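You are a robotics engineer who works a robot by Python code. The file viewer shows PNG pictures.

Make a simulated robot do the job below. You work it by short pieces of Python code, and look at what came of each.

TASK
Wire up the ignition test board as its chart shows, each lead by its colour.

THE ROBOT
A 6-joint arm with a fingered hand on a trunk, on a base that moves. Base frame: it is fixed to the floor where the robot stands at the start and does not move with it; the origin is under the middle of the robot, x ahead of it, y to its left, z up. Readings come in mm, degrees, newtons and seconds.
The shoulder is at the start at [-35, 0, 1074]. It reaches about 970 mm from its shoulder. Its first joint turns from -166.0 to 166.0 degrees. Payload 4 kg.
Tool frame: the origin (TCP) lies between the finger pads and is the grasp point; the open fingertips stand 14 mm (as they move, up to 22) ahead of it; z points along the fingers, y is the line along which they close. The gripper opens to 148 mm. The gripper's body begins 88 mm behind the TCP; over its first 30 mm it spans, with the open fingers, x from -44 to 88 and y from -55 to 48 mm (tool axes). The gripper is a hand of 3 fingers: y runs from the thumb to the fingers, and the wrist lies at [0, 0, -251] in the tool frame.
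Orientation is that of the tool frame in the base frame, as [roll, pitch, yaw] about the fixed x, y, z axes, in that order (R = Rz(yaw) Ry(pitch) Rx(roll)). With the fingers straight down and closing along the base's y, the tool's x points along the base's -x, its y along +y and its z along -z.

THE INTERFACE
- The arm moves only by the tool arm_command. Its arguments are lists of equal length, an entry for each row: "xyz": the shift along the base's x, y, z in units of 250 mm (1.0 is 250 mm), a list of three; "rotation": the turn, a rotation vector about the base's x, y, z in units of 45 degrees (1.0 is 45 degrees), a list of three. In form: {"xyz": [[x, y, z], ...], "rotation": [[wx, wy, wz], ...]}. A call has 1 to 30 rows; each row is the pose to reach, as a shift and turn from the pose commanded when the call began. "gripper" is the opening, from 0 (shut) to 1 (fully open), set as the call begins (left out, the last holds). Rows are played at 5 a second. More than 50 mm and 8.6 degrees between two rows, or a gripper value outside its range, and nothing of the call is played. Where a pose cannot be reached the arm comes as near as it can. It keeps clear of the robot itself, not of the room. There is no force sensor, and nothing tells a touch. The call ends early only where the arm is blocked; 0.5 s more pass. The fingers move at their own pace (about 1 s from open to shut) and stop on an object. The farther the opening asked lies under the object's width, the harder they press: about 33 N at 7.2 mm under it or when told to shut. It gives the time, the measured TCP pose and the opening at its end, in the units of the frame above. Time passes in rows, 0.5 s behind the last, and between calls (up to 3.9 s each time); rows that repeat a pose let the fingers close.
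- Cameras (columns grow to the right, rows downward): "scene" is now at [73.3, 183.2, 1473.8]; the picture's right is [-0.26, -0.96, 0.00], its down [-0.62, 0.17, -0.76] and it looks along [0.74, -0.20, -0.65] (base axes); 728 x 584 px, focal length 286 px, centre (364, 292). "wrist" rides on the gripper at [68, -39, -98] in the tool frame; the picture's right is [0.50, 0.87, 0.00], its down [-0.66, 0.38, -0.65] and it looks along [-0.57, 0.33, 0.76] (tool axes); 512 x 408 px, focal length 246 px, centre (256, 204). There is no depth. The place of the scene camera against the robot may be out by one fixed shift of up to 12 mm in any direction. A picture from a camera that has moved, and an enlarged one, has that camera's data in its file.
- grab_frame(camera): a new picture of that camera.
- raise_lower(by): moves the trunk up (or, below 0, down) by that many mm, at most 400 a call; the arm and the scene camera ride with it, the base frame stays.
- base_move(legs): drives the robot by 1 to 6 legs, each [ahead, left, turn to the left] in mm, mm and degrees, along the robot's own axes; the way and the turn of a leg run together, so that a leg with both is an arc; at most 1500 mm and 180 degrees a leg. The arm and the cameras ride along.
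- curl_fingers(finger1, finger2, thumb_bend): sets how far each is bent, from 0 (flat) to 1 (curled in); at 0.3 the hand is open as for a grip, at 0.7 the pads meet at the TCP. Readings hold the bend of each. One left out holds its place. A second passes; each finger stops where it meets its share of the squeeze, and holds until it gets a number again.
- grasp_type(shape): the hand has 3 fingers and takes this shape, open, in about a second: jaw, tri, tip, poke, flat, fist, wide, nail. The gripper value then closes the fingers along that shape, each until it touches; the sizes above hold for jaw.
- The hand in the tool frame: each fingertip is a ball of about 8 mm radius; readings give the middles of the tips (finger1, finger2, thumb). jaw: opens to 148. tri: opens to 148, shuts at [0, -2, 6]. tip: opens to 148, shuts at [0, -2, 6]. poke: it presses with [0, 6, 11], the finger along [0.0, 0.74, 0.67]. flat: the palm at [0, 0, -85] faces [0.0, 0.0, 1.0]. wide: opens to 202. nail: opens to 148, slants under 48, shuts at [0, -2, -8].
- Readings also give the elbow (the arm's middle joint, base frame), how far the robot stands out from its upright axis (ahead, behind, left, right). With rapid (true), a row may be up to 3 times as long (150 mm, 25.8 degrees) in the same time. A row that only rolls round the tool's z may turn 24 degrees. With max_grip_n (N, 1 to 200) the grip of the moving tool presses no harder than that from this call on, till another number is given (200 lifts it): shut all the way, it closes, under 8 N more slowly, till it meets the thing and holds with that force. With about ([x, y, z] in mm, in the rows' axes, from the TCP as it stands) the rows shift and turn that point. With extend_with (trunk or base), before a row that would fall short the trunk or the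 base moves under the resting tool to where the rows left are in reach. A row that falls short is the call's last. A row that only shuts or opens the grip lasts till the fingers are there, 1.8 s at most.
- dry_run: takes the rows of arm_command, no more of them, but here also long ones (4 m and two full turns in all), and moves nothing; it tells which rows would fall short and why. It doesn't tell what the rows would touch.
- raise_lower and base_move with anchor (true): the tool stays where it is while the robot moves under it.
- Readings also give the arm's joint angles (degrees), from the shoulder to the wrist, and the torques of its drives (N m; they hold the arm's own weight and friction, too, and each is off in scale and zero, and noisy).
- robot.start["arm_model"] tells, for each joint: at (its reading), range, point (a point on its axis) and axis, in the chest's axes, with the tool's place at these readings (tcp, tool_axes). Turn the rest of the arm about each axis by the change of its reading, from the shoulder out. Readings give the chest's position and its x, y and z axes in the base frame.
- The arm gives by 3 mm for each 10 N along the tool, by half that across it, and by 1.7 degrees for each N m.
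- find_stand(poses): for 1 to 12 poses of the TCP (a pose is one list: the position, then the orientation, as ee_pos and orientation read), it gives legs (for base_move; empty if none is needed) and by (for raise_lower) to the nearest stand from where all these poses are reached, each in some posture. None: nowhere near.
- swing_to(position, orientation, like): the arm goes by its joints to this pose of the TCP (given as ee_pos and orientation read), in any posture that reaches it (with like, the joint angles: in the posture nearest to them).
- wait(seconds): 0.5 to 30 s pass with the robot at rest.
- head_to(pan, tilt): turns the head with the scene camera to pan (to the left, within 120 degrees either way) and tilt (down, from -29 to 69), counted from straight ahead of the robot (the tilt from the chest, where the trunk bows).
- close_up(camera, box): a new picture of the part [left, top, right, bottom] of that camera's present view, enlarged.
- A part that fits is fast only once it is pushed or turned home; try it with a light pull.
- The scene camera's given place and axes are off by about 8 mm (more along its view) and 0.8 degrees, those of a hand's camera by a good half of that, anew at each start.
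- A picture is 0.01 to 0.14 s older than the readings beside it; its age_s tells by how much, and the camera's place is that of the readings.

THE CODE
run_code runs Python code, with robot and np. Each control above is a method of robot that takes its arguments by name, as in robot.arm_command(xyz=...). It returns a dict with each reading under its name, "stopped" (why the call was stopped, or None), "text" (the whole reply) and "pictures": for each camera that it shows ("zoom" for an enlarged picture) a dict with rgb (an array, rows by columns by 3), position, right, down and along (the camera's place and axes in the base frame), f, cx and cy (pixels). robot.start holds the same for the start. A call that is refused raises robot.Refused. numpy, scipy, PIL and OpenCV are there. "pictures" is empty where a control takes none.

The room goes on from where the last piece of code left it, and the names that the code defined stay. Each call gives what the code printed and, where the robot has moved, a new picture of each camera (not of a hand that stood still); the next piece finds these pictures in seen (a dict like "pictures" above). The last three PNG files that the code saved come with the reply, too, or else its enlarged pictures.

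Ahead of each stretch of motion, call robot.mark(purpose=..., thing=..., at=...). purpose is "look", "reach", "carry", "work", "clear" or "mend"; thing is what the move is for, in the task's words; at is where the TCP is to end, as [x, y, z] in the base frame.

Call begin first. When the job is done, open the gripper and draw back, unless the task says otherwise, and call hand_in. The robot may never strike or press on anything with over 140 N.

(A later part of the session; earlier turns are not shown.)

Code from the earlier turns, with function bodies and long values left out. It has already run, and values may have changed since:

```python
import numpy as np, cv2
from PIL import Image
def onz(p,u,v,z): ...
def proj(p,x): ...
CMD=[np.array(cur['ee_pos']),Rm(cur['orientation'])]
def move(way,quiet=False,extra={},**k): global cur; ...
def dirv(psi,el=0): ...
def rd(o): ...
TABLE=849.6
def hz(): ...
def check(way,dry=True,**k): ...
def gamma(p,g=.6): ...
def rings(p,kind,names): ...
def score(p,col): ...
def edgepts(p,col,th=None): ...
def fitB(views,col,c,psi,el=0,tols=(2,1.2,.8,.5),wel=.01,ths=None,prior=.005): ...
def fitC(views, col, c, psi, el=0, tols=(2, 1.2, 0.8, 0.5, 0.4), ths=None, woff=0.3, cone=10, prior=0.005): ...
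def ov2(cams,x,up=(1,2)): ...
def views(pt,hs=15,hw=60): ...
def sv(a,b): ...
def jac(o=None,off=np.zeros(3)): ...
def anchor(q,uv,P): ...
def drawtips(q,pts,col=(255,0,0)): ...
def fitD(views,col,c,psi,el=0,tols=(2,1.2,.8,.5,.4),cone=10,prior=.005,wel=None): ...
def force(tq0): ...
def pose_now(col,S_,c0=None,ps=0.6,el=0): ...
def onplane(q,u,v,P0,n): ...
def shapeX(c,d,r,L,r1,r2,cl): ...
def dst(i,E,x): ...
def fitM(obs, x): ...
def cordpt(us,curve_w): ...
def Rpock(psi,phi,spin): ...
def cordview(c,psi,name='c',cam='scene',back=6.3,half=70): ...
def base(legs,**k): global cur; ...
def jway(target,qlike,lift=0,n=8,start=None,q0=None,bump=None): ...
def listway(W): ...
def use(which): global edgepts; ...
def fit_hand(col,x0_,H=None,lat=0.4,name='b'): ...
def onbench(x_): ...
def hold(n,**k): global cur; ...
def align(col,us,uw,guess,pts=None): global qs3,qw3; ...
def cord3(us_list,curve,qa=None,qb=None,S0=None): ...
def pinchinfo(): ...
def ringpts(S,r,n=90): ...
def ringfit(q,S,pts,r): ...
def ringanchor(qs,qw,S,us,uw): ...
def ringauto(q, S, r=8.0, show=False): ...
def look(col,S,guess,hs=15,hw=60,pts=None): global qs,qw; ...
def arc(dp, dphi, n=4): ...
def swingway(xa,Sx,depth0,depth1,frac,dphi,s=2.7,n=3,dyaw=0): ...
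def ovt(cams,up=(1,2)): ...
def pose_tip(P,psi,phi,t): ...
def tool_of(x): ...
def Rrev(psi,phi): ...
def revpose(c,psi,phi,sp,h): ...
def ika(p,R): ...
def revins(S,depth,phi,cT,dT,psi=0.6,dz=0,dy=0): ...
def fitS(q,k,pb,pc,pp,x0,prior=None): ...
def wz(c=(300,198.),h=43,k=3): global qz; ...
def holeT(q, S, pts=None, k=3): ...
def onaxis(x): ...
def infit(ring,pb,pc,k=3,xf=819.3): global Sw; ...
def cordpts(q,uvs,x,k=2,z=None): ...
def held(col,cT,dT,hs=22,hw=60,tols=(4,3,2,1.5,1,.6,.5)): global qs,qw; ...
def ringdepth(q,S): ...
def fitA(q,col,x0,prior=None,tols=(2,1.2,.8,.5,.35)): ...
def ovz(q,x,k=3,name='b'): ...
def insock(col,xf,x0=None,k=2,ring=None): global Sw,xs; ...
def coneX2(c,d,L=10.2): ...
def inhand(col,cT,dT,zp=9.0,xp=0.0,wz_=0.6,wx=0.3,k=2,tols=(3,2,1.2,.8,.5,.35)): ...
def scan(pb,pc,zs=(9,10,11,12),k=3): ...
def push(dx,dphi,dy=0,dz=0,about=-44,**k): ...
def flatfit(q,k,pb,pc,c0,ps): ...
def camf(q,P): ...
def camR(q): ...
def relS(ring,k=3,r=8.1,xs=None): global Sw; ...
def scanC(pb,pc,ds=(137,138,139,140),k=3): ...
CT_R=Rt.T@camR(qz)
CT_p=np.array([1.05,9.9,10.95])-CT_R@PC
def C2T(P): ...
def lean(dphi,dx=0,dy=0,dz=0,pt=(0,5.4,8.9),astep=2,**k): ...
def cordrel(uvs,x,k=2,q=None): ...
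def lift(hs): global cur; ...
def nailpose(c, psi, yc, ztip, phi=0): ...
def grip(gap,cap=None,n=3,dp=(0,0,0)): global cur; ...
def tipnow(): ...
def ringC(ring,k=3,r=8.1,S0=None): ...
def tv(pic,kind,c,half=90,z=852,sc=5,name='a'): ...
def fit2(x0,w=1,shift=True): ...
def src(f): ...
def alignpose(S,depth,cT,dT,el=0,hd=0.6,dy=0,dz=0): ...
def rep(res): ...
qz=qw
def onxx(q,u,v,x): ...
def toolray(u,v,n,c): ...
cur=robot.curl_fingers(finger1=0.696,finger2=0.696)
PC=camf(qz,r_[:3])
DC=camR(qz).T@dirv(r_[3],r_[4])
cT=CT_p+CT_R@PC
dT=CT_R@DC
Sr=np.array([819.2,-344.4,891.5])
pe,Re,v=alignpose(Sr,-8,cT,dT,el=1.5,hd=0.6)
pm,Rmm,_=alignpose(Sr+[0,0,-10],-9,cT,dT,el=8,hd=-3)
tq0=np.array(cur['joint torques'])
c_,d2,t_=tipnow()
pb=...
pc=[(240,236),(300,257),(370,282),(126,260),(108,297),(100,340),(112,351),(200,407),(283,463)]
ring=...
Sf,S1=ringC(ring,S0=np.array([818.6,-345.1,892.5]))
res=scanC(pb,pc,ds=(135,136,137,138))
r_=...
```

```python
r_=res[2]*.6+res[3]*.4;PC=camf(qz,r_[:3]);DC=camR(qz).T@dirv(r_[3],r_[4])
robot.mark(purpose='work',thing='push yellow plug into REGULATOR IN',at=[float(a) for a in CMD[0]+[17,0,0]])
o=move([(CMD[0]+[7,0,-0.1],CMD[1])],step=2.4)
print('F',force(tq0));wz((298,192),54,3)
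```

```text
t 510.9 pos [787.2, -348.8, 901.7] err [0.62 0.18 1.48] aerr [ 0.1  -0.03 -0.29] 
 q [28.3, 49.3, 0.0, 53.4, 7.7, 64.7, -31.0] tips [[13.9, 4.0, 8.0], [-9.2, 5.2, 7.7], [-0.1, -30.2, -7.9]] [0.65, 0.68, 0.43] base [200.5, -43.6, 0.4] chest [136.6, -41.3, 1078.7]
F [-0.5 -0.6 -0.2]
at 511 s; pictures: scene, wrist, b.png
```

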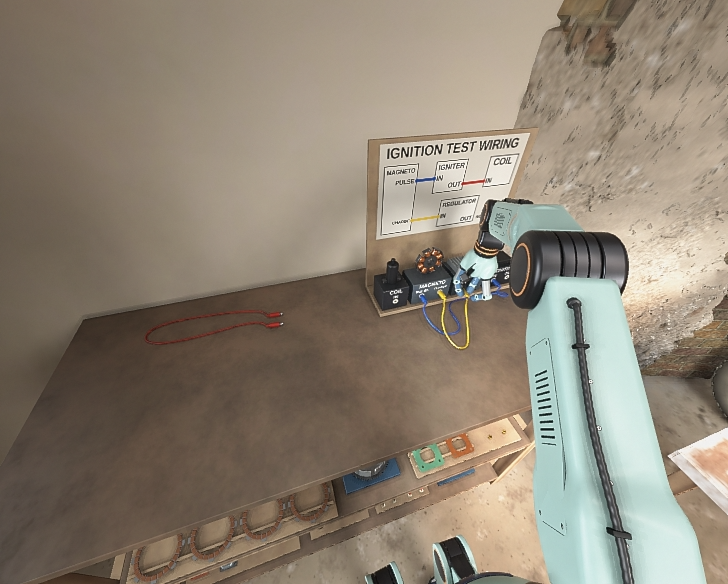

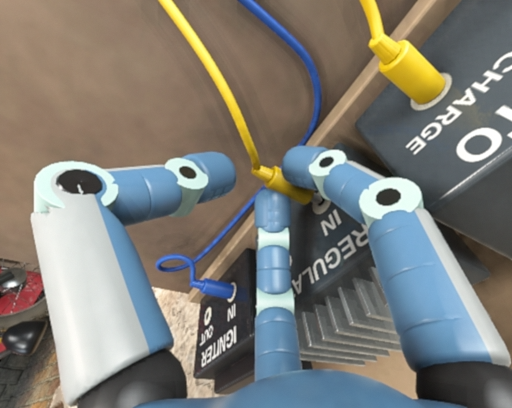

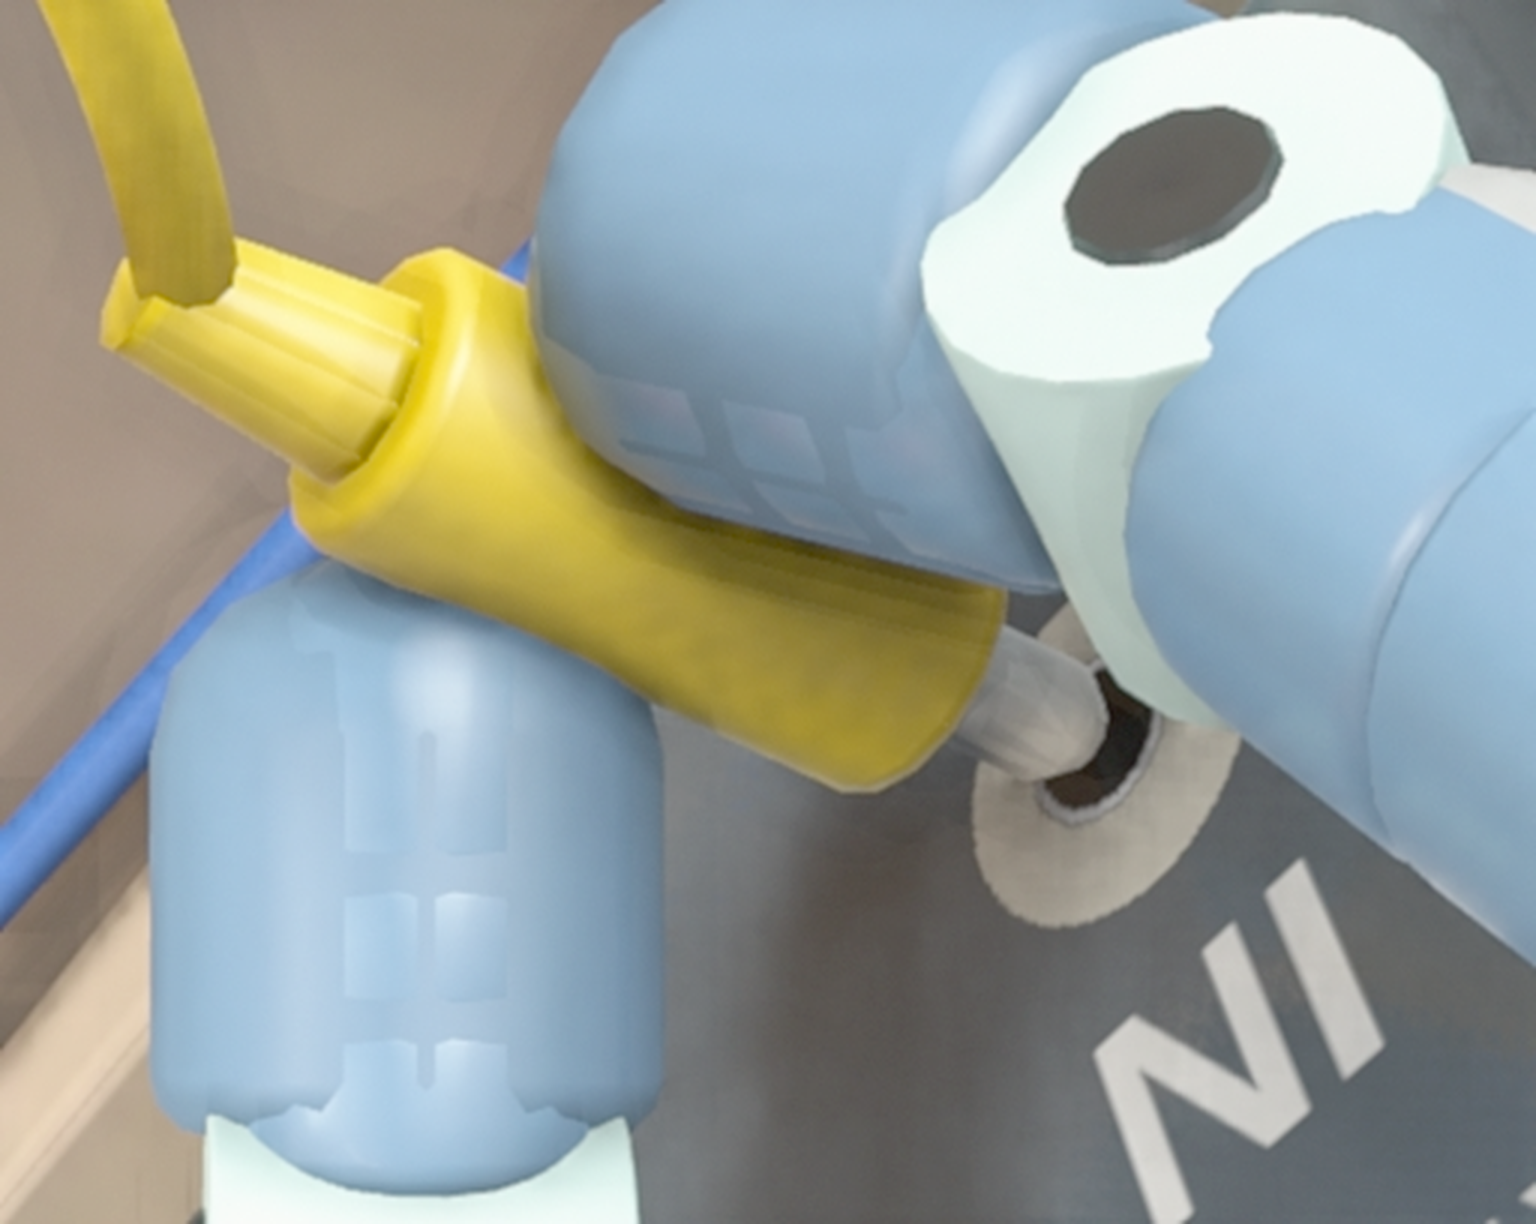

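```python
o=move([(CMD[0]+[3.5,0,-0.1],CMD[1])],step=1.2)
print('F',force(tq0));wz((294,192),54,3)
```

```text
t 512.1 pos [790.0, -349.4, 900.0] err [-0.08 -0.42 -0.12] aerr [ 0.1  -0.03 -0.29] 
 q [28.2, 50.1, 0.0, 51.9, 7.6, 65.4, -30.8] tips [[10.8, 2.6, 6.8], [-11.7, 6.0, 6.1], [-0.1, -30.2, -7.9]] [0.68, 0.67, 0.43] base [200.5, -43.6, 0.4] chest [136.5, -41.3, 1078.7]
F [ 0.7 -0.3  0.5]
at 512 s; pictures: scene, wrist, b.png
```

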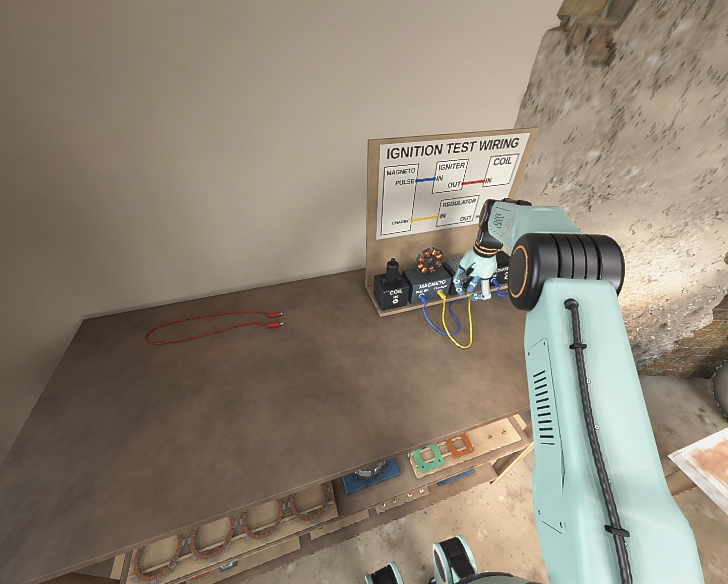

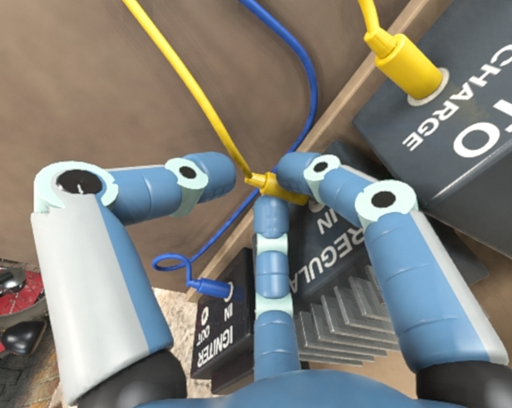

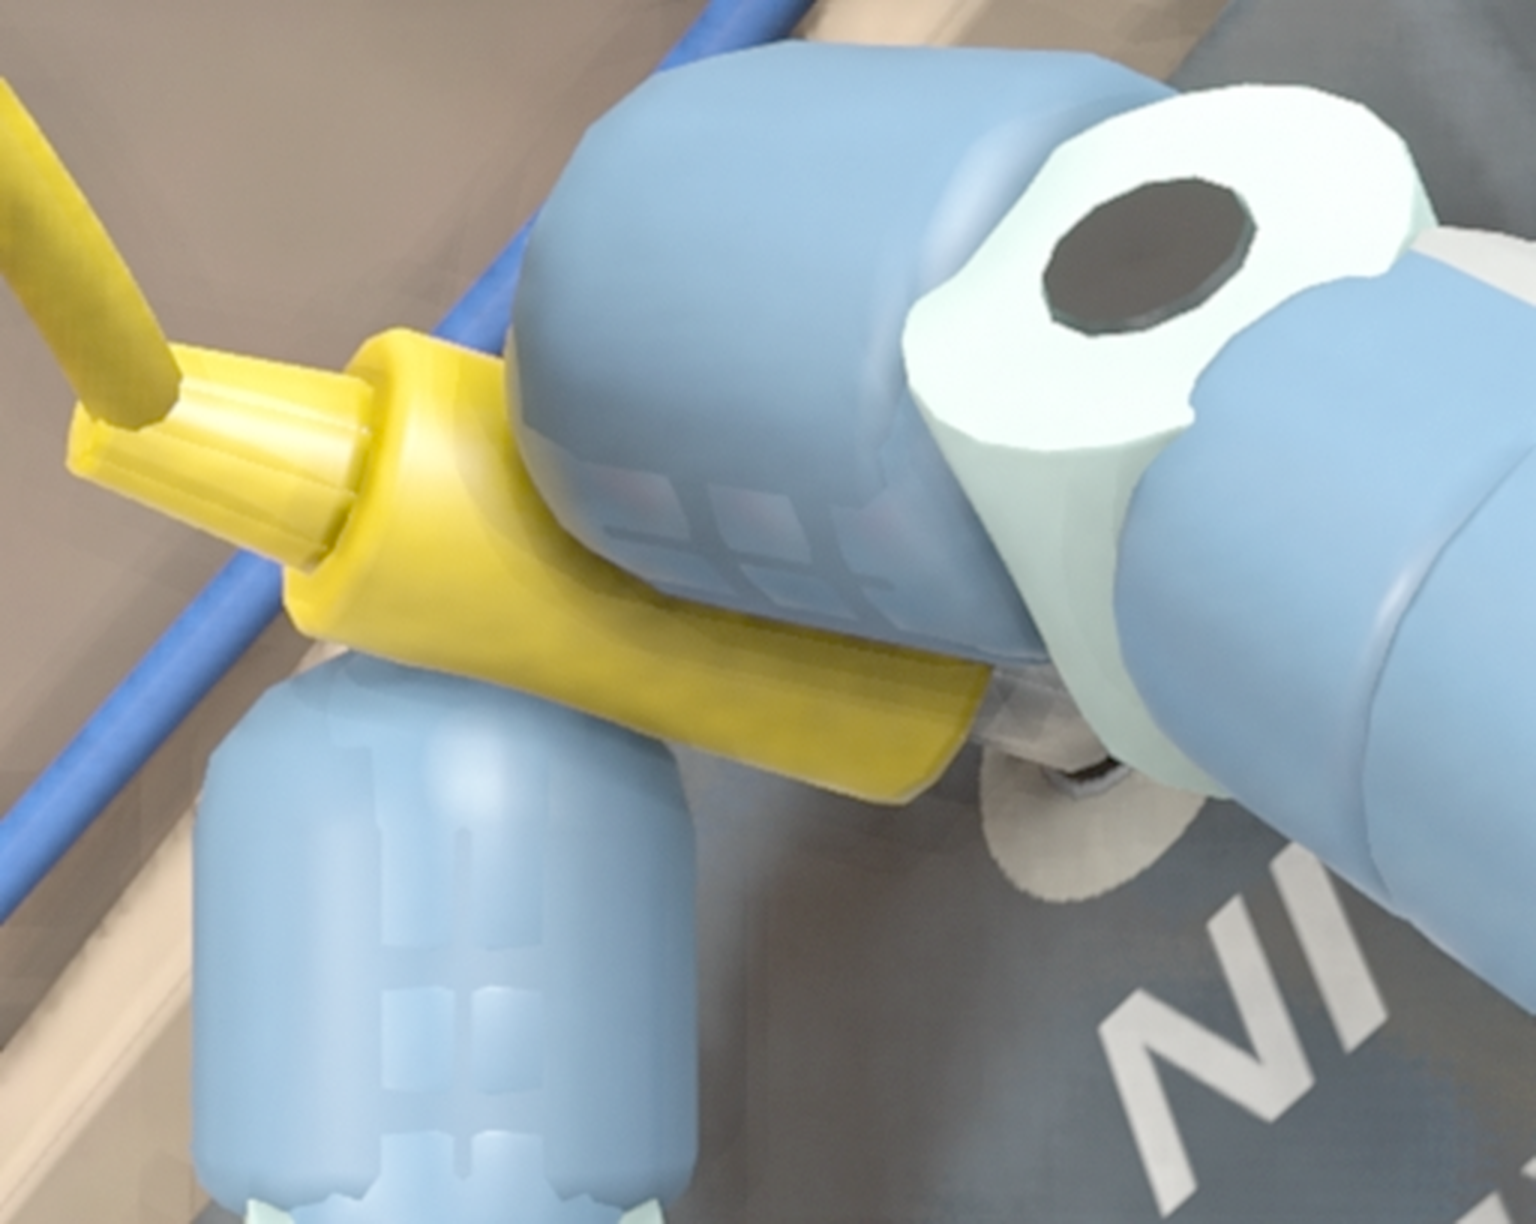

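```python
x0=np.r_[r_[:3]+[8,-2,0],8,1.5]
pb=[(347,372),(372,339),(403,327),(498,358),(284,570),(285,605),(302,635),(345,648),(690,751),(780,776),(865,800),(903,804),(932,785),(968,735),(990,675)]
pc=[(180,342),(260,357),(338,372),(78,403),(66,460),(76,476),(170,517),(275,562)]
ring=[(984,750),(980,800),(992,855),(1022,891),(1065,902),(1115,888),(1165,848),(1198,803)]
Sf,S1=ringC(ring,S0=np.array([818.6,-345.1,892.5]))
Sw=S1
res=scanC(pb,pc,ds=(135,136,137,138));rep(res)
```

```text
ring free [ 821.56 -345.39  891.59] 0.39 cam [ 36.54  -2.77 145.19] | on old depth [ 820.09 -344.33  893.3 ] cam [ 35.96  -2.78 142.76]
None [9.04 3.14] 0.091 cam [ 16.32  -8.22 137.62] tool [ 1.28  7.82 10.2 ] cone end [ -2.2  -15.11   9.46] tip-S [ 1.24 -0.2  -0.13]
135 [24.12 22.24] 0.179 cam [ 16.32  -8.2  135.02] tool [2.73 6.98 8.22] cone end [ -5.92 -13.37  15.24] tip-S [-2.92  6.16  8.96]
136 [15.64 11.99] 0.166 cam [ 16.13  -8.28 136.16] tool [2.05 7.16 9.13] cone end [ -3.92 -15.08  12.02] tip-S [-0.5   2.94  4.27]
137 [7.82 1.33] 0.091 cam [ 16.27  -8.17 137.01] tool [1.56 7.59 9.71] cone end [ -1.43 -15.36   8.24] tip-S [ 1.07 -0.37 -0.36]
138 [9.78 4.24] 0.09 cam [ 16.35  -8.24 137.98] tool [ 1.11  7.95 10.49] cone end [ -2.66 -14.94  10.21] tip-S [ 1.33 -0.09  0.01]
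[ 799.45 -348.    891.96] yaw 8.6 pitch down 1.8
[ 798.42 -346.57  893.86] yaw 23.0 pitch down -17.6
[ 798.69 -347.24  892.96] yaw 15.0 pitch down -7.1
[ 799.18 -347.72  892.43] yaw 7.4 pitch down 3.6
[ 799.6  -348.17  891.68] yaw 9.3 pitch down 0.7
at 512 s; pictures: none, as the robot has not moved
```

```python
o=move([(CMD[0]+[0.9,3.0,-0.1],CMD[1])],step=1.1)
print('F',force(tq0));wz((290,192),54,3)
```

```text
t 513.0 pos [790.6, -348.2, 900.4] err [-0.38 -2.22  0.38] aerr [ 0.1  -0.03 -0.29] 
 q [28.0, 49.8, 0.0, 52.3, 7.5, 65.2, -30.5] tips [[12.8, 4.3, 7.6], [-9.2, 4.5, 7.0], [-0.1, -30.2, -7.9]] [0.66, 0.69, 0.43] base [200.5, -43.6, 0.4] chest [136.6, -41.4, 1078.7]
F [ 0.3  0.5 -0.1]
at 513 s; pictures: scene, wrist, b.png
```

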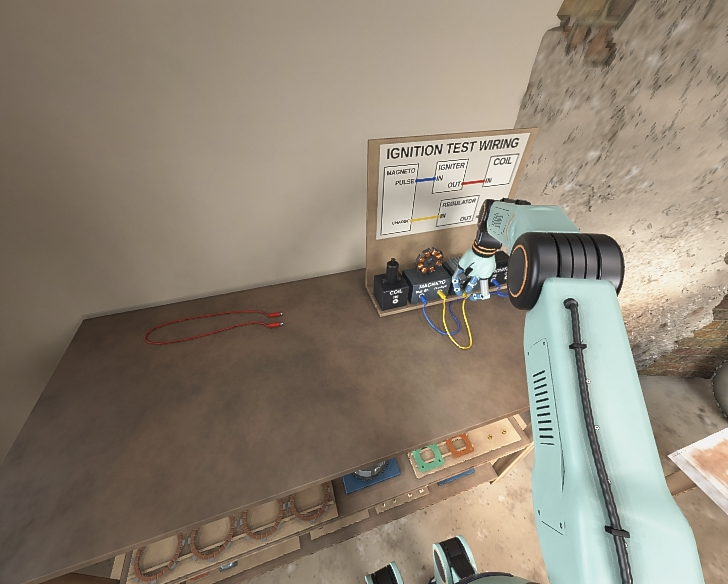

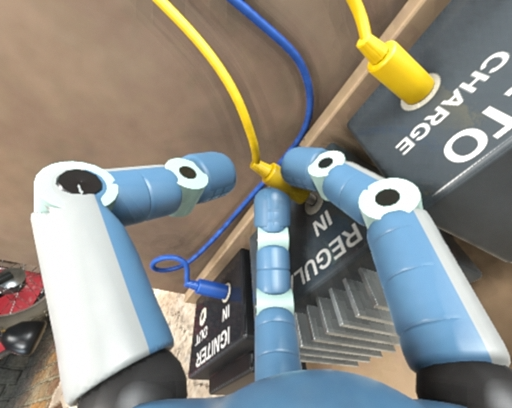

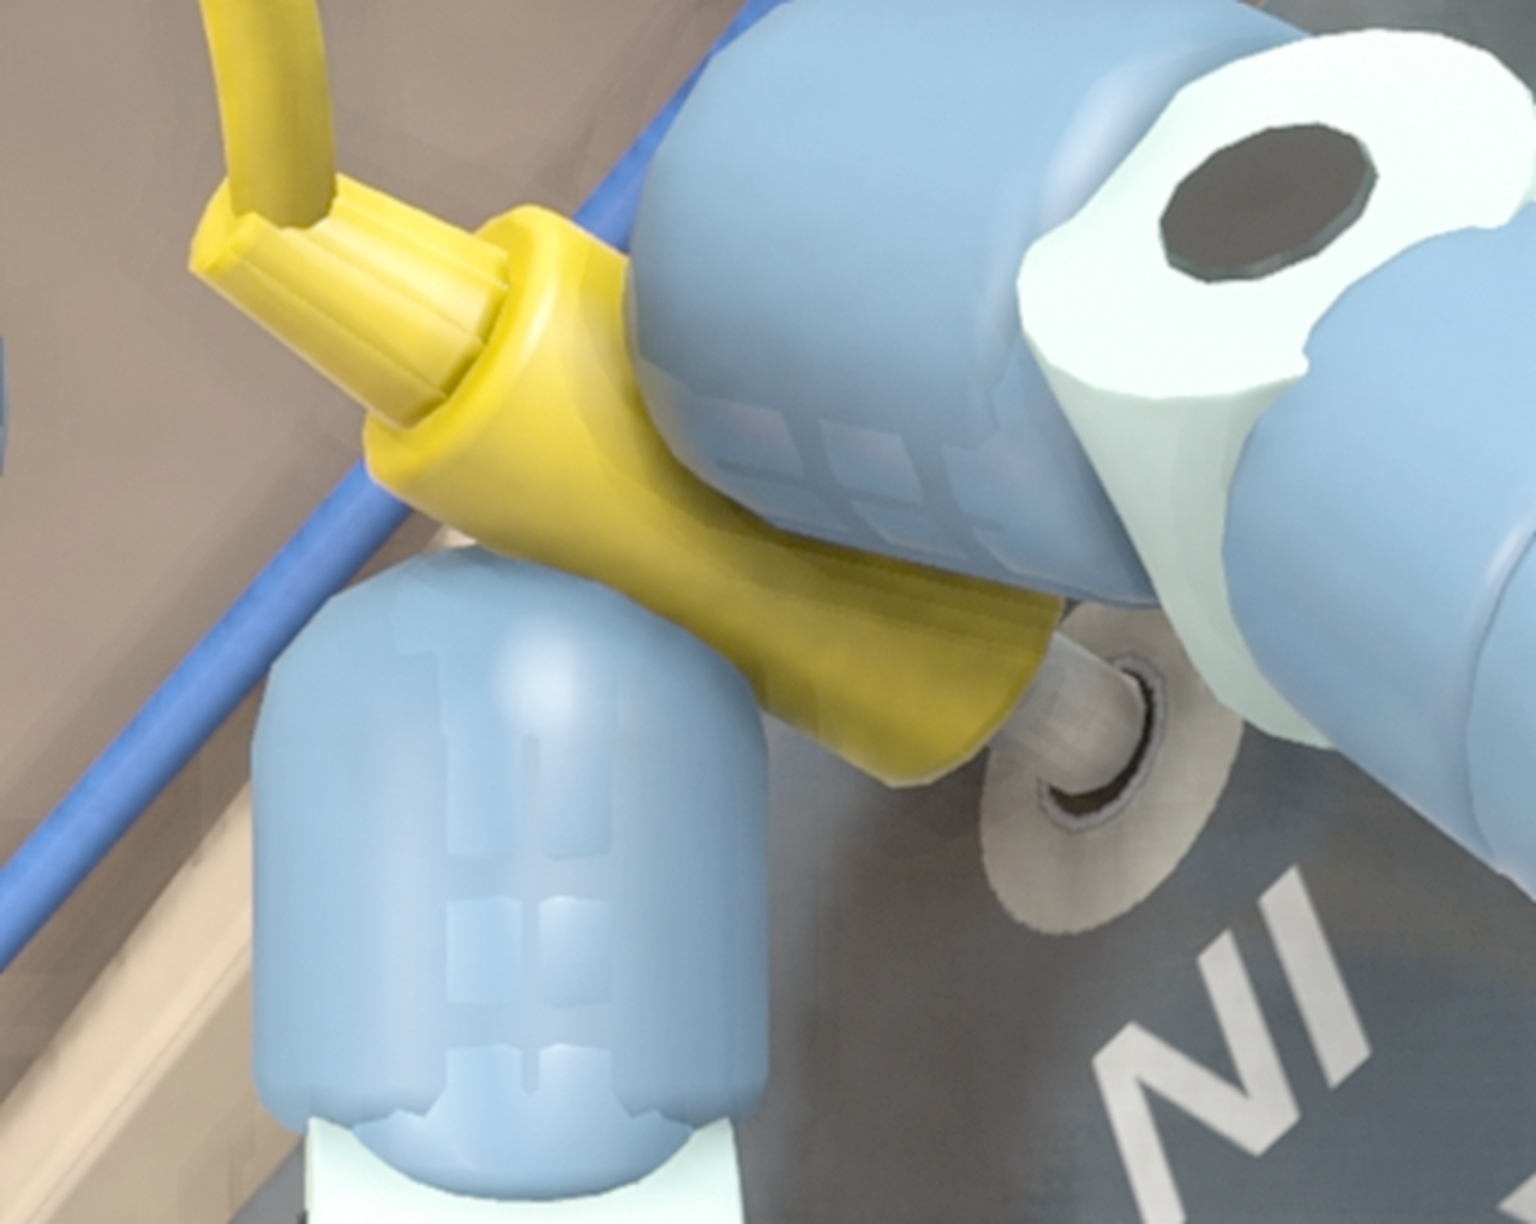

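```python
o=move([(CMD[0]+[2.4,-0.3,-0.5],CMD[1])],step=0.8,extra={'max_grip_n':10})
print('F',force(tq0));wz((288,192),54,3)
```

```text
t 514.6 pos [793.2, -346.3, 901.1] err [-0.18 -0.02  1.58] aerr [ 0.1  -0.03 -0.29] 
 q [27.8, 50.4, 0.0, 51.3, 7.5, 65.5, -30.3] tips [[6.2, 3.8, 5.3], [-8.2, 5.2, 5.3], [-0.1, -30.2, -7.9]] [0.7, 0.69, 0.43] base [200.5, -43.6, 0.4] chest [136.6, -41.3, 1078.7]
F [-0.3 -0.5 -0.2]
at 515 s; pictures: scene, wrist, b.png
```

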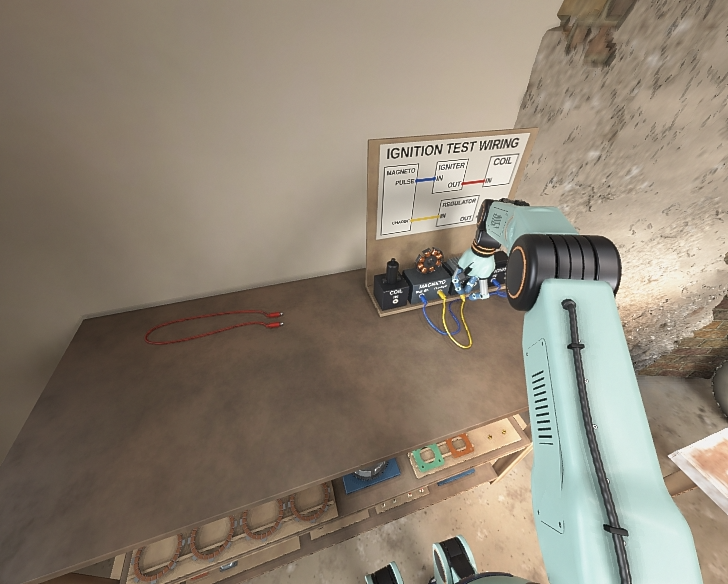

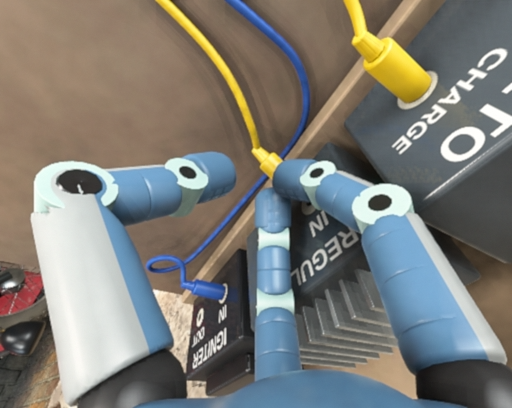

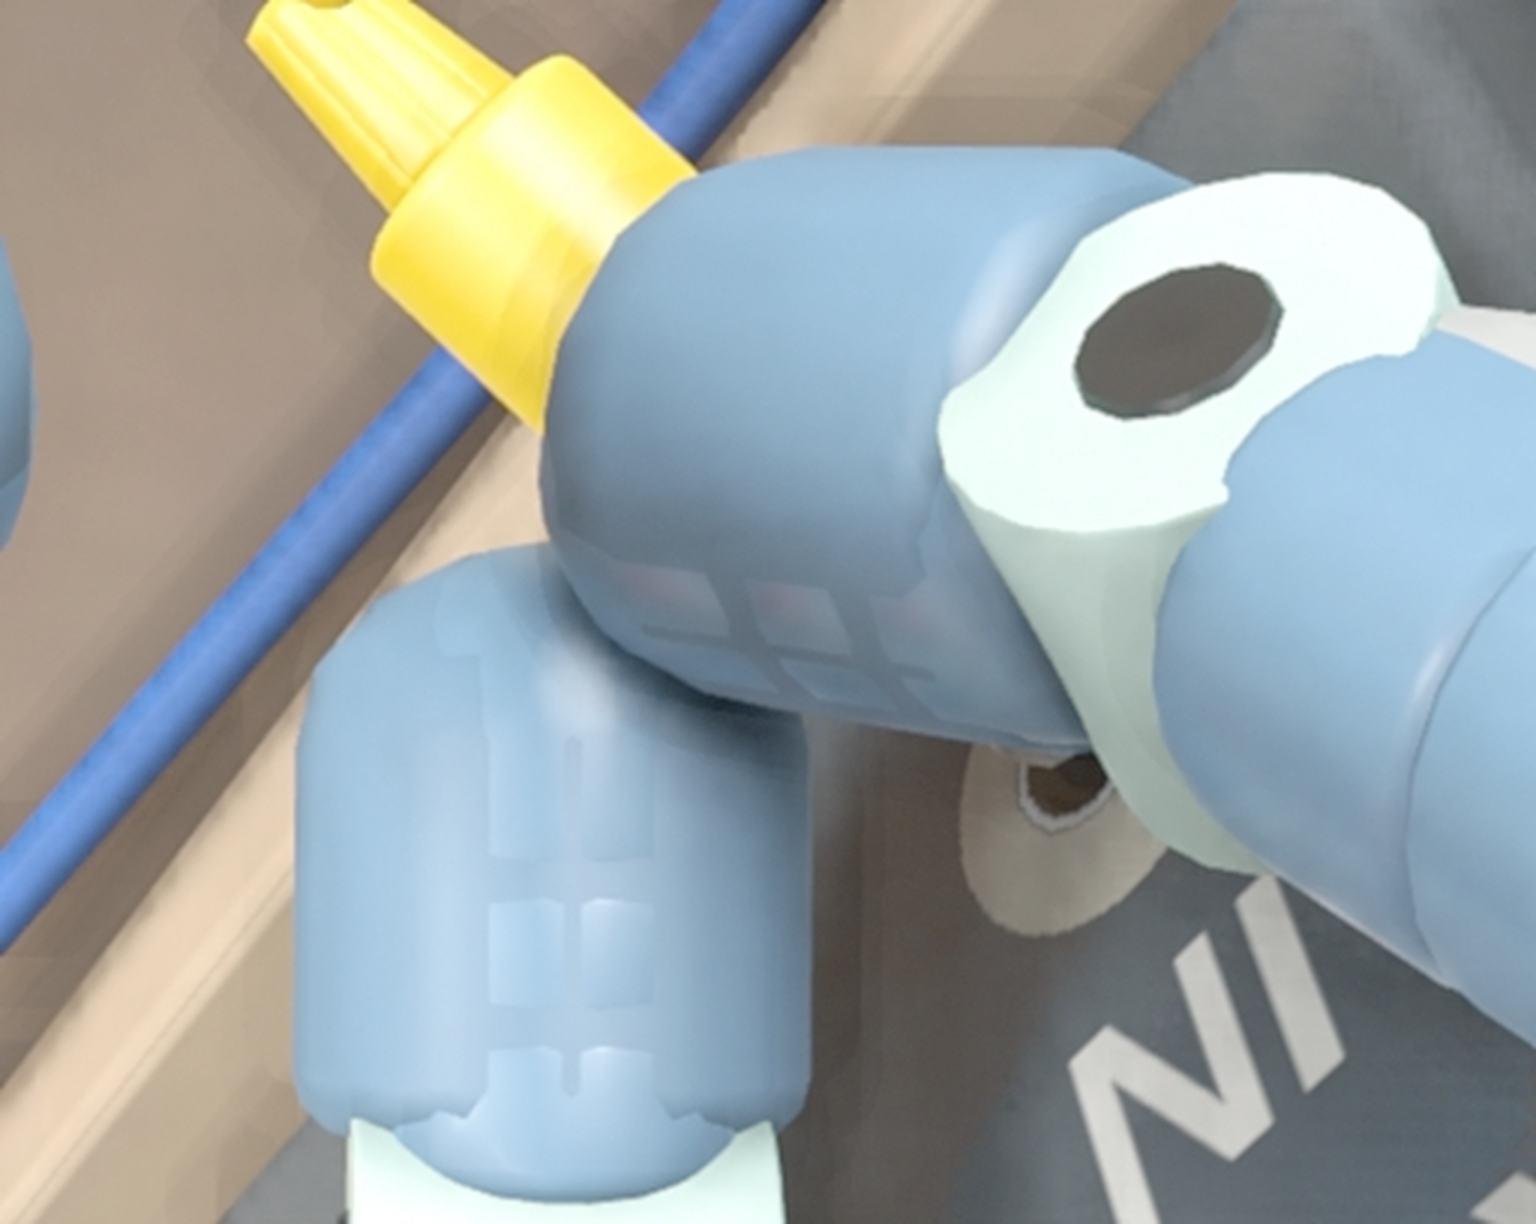

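```python
qs,qw=views(np.array([797,-346,884.]),16,60)
Image.fromarray(gamma(qs)).resize((1456,1168),Image.LANCZOS).save('a.png');Image.fromarray(gamma(qw)).resize((1536,1224),Image.LANCZOS).save('b.png')
print(qw['age_s'] if 'age_s' in qw else qw.keys())
```

```text
0.046
at 515 s; pictures: a.png, b.png
```

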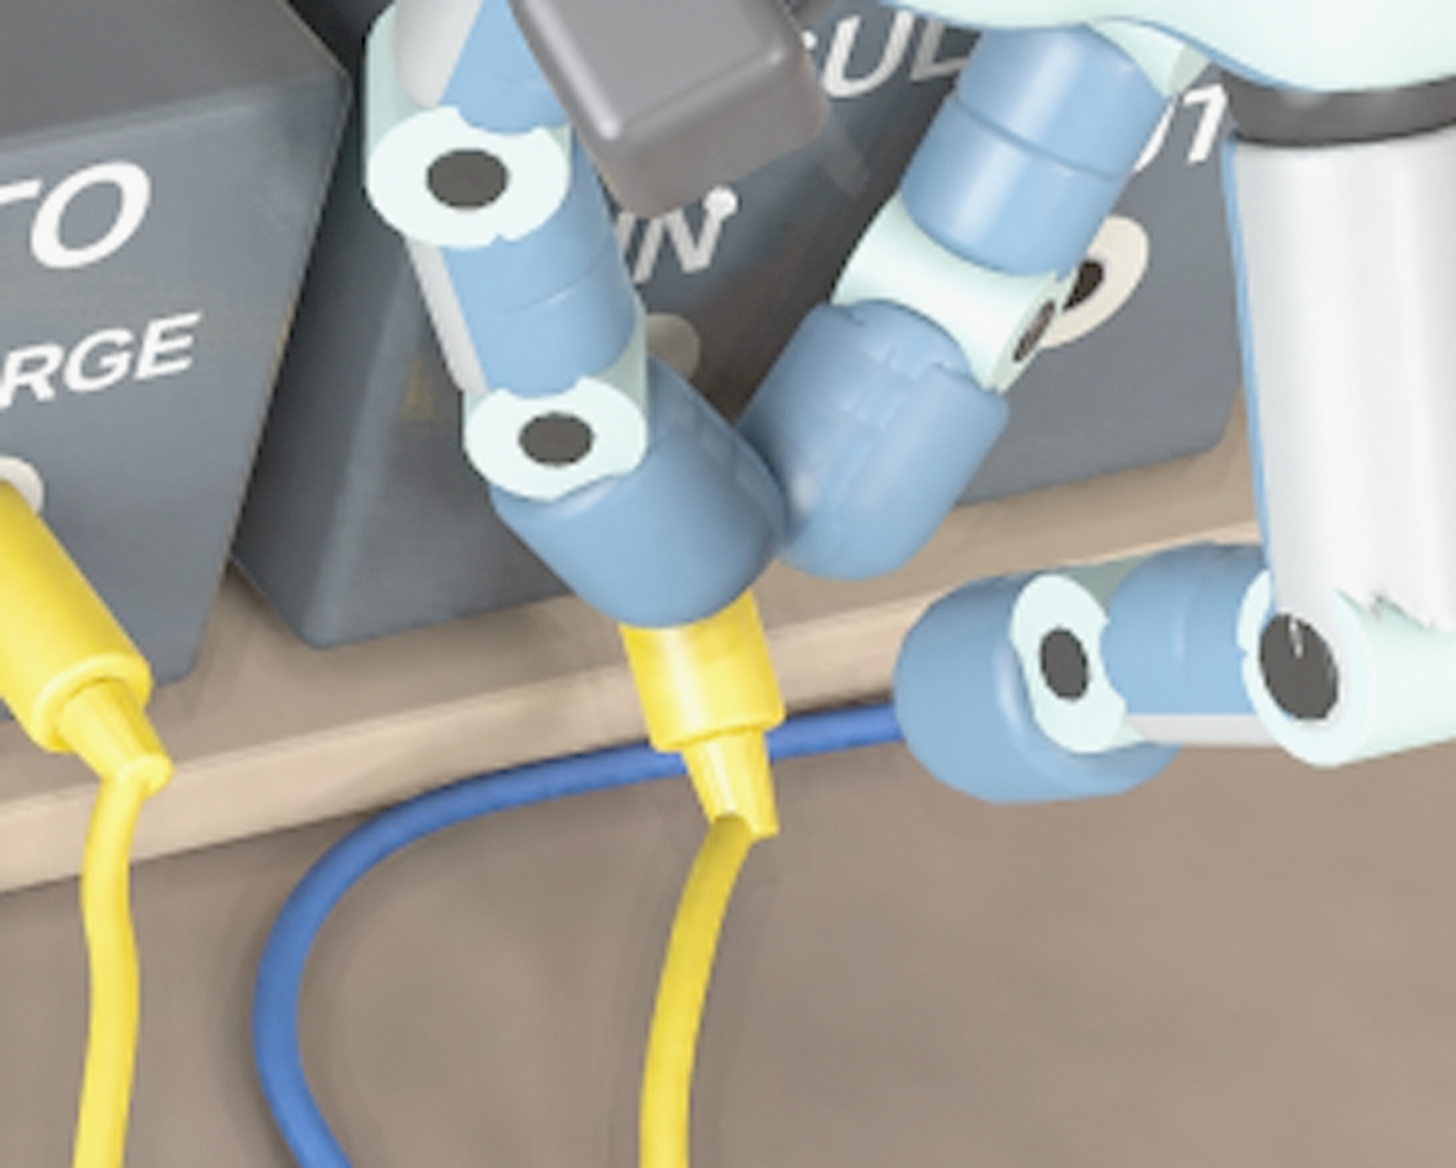

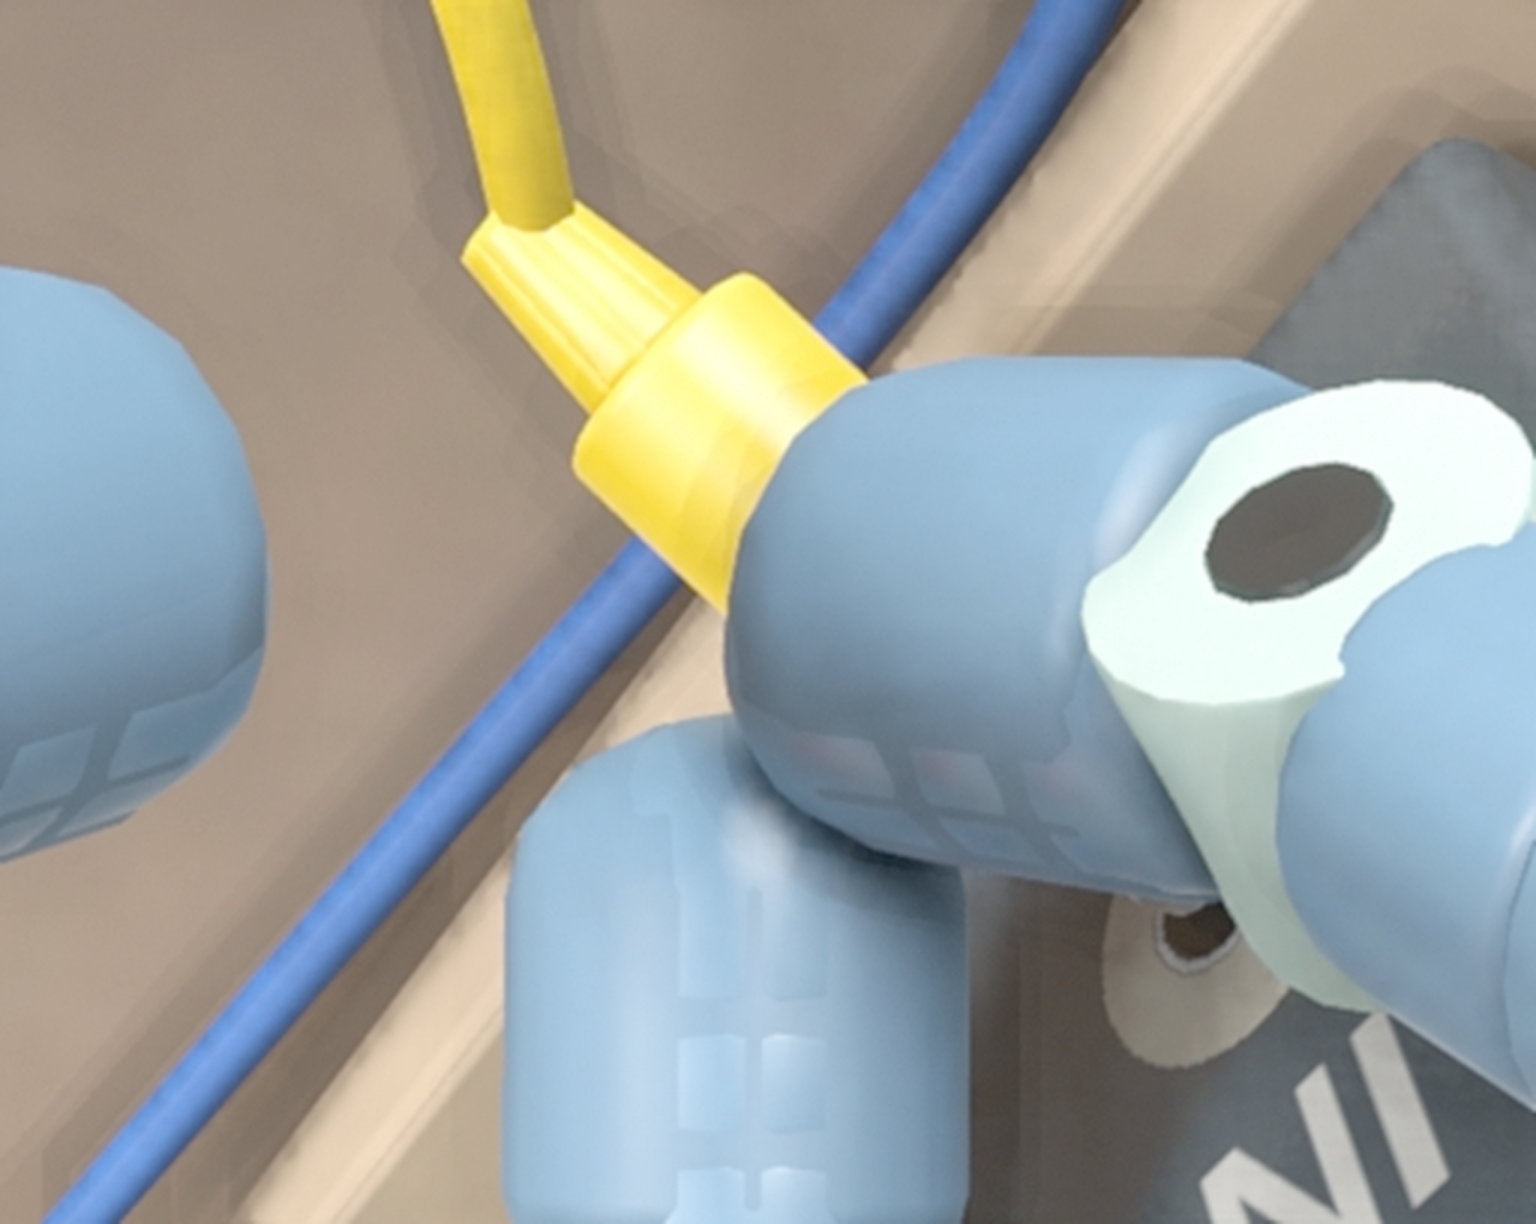

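```python
qz=qw
ring=[(1108,905),(1103,960),(1112,1020),(1140,1058),(1178,1067),(1225,1052),(1265,1018),(1285,990)]
Sf,S1=ringC(ring,S0=np.array([818.6,-345.1,892.5]));Sw=S1
pb=[(705,293),(733,275),(750,274),(810,323),(862,372),(588,415),(573,455),(577,474),(650,541),(722,608)]
pc=[(580,201),(640,246),(697,289),(490,215),(461,258),(468,272),(530,345),(582,406)]
for dt in (-1,0,1):
    x,fu=fitS(qz,3,pb,pc,[],np.r_[Sw-22.2*dirv(0,28),0,28],prior=lambda x:(x[:3]+22.2*dirv(x[3],x[4])-Sw-[dt,0,0])*.7)
    print(dt,x,np.sqrt((fu**2).mean()).round(2),'tip-S',x[:3]+22.2*dirv(x[3],x[4])-Sw,'tool',C2T(x[:3]))
xs,fu=fitS(qs,2,[(621,630),(636,690),(652,745),(670,753),(780,722),(785,712),(768,650),(752,597)],[(688,752),(702,785),(767,735),(773,790),(778,828),(760,838)],[],x,prior=lambda x:(x[:3]+22.2*dirv(x[3],x[4])-[820.2,-346.8,889.8])*.7);print('scene',xs,fu.round(1))
ov2([qs,qw],x)
```

```text
ring free [ 819.52 -344.7   893.02] 0.47 cam [ 31.72  -1.42 143.6 ] | on old depth [ 819.53 -344.71  893.01] cam [ 31.72  -1.42 143.62]
-1 [ 801.34 -343.95  879.48   -1.92   37.84] 0.1 tip-S [-0.67  0.17  0.09] tool [ 2.17  6.4  22.31]
0 [ 801.31 -343.73  879.86   -2.73   35.82] 0.09 tip-S [-0.23  0.11 -0.16] tool [ 2.38  6.41 21.93]
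1 [ 801.33 -343.58  880.09   -3.24   34.22] 0.18 tip-S [ 0.13  0.08 -0.44] tool [ 2.54  6.45 21.71]
scene [ 801.05 -345.31  878.11   -4.2    31.05] [ 0.   0.3  0.3  0.2  0.1  0.   0.1  0.1 -0.4 -0.4  0.  -0.3 -0.2  0.1
 -0.1  0.1 -0.2]
at 515 s; pictures: a.png, b.png
```

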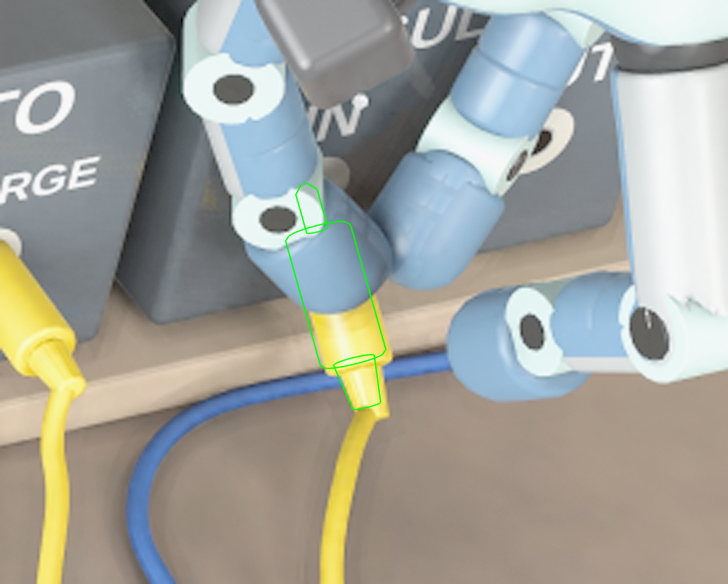

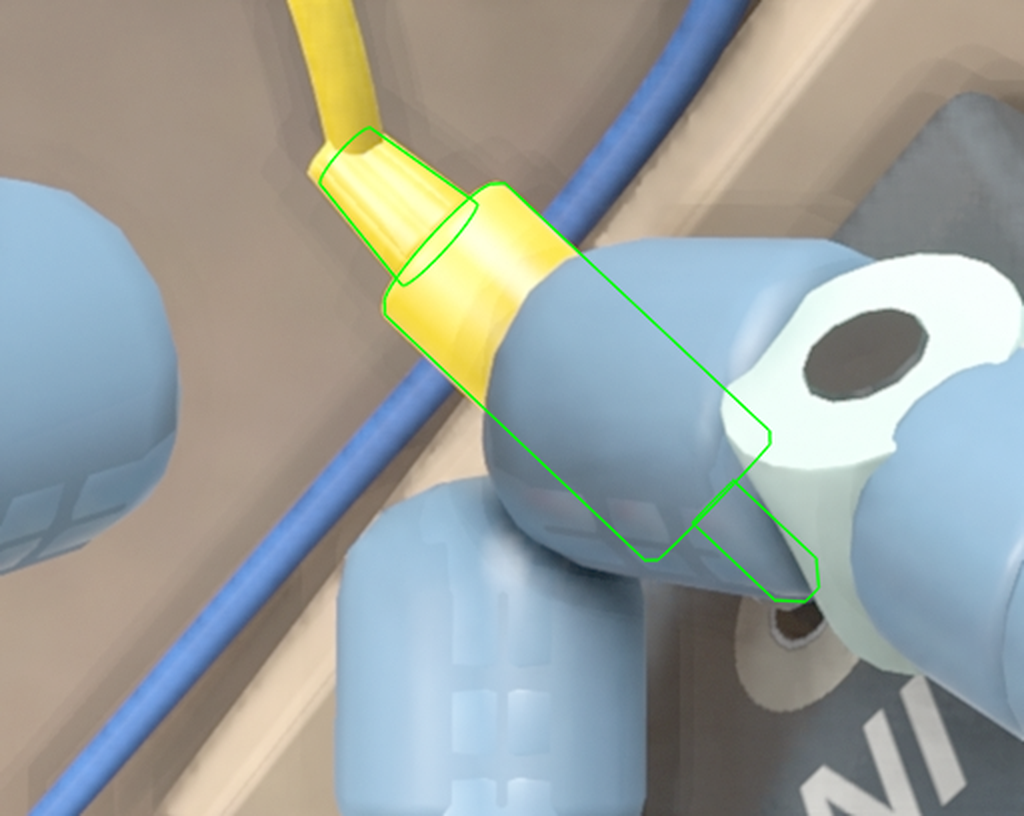

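```python
xp=np.array([801.3,-343.75,879.9,-2.8,35.3])
Pw=CMD[0]+CMD[1]@np.array([2.4,6.4,21.9]);print('CMD-frame centre',Pw)
Rg=Rrev(-2,41);pg=Pw-Rg@np.array([1.4,12.3,6.0]);n_=-Rg[:,2]
W0=[(CMD[0]+[-8,0,1],Rrev(0.5,8))]
W1=[(pg+22*n_+[2,0,3],Rrev(-1,26)),(pg+15*n_,Rg)]
qs_=check(W0+W1+[(pg,Rg)],step=5,astep=3)
for nm,pt,rr in [('thumb tip',(0,-30.2,-7.9),8.5),('DIP',(0,-45,-23),10),('PIP',(0,-69,-48),13),('body',(0,-55,-88),0),('cam',(68,-39,-98),25),('f1',(17.5,10,6),8.5)]:
    print(nm,(pg+Rg@np.array(pt,float)-[0,0,TABLE]).round(1))
print([onz(qs,u/2,v/2,z_).round(0).tolist() for u,v,z_ in [(735,830,866),(700,900,860),(675,1000,855),(665,1100,852.5),(665,1160,852)]])
```

```text
CMD-frame centre [ 801.59 -343.78  878.24]
17 rows; first 17 : every row is in reach
q min [  28.   36.   54.    8.   24. -107.    0.] max [ 34.  49.  96.  86.  63. -31.   0.] end [  34.   38.   94.   86.   24. -107.    0.] maxstep 11.915444046518957
thumb tip [ 760.4 -343.7   11.2]
DIP [ 739.3 -343.    12.9]
PIP [ 704.8 -341.8   16.1]
body [ 689.1 -341.3   55.4]
cam [ 697.  -273.5   73.5]
f1 [ 800.4 -327.6   27.1]
[[782.0, -343.0, 866.0], [780.0, -339.0, 860.0], [773.0, -333.0, 855.0], [763.0, -327.0, 852.0], [757.0, -323.0, 852.0]]
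at 515 s; pictures: scene, wrist
```

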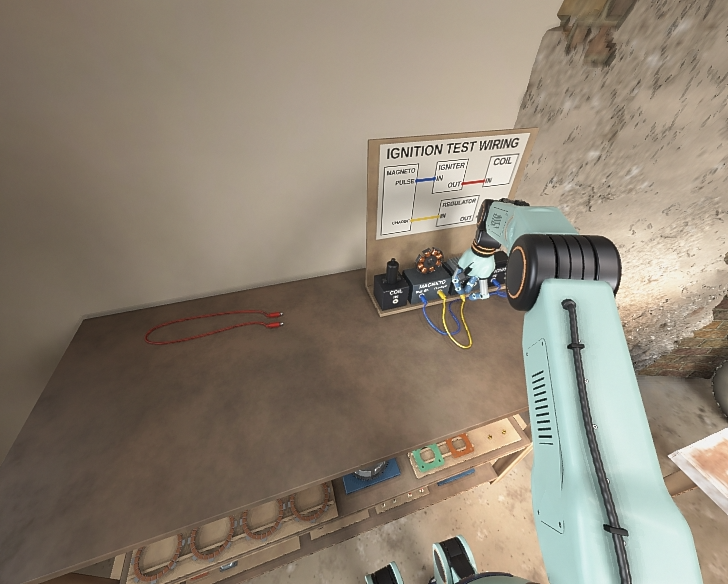

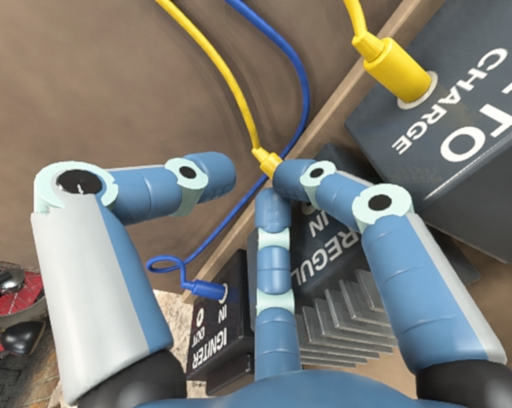

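```python
Rg=Rrev(-2,38.7);pg=Pw-Rg@np.array([1.4,12.0,6.0]);n_=-Rg[:,2]
robot.mark(purpose='mend',thing='yellow lead, second plug: grip it at its axis',at=[float(a) for a in pg])
o=move(W0,step=4,astep=3,extra={'max_grip_n':12},quiet=True)
cur=robot.curl_fingers(finger1=0.632,finger2=0.632);rd(cur)
W1=[(pg+21*n_+[2,0,3],Rrev(-1,25)),(pg+12*n_,Rg)]
o=move(W1,step=5,astep=3.5)
tq0=np.array(cur['joint torques'])
wz((288,184),58,3)
```

```text
517.2 [0.64, 0.64, 0.43] [[15.8, 10.2, 5.9], [-17.3, 9.9, 5.5], [-0.1, -30.2, -7.9]]
t 519.7 pos [780.4, -346.2, 885.5] err [-0.53 -1.74  0.72] aerr [-0.1 -0.1  0.2] 
 q [33.7, 36.2, 0.0, 94.5, 77.4, 23.8, -98.4] tips [[18.2, 11.4, 6.3], [-18.7, 10.1, 5.8], [-0.1, -30.2, -7.9]] [0.63, 0.63, 0.43] base [200.5, -43.6, 0.4] chest [136.7, -41.3, 1078.7]
at 520 s; pictures: scene, wrist, b.png
```

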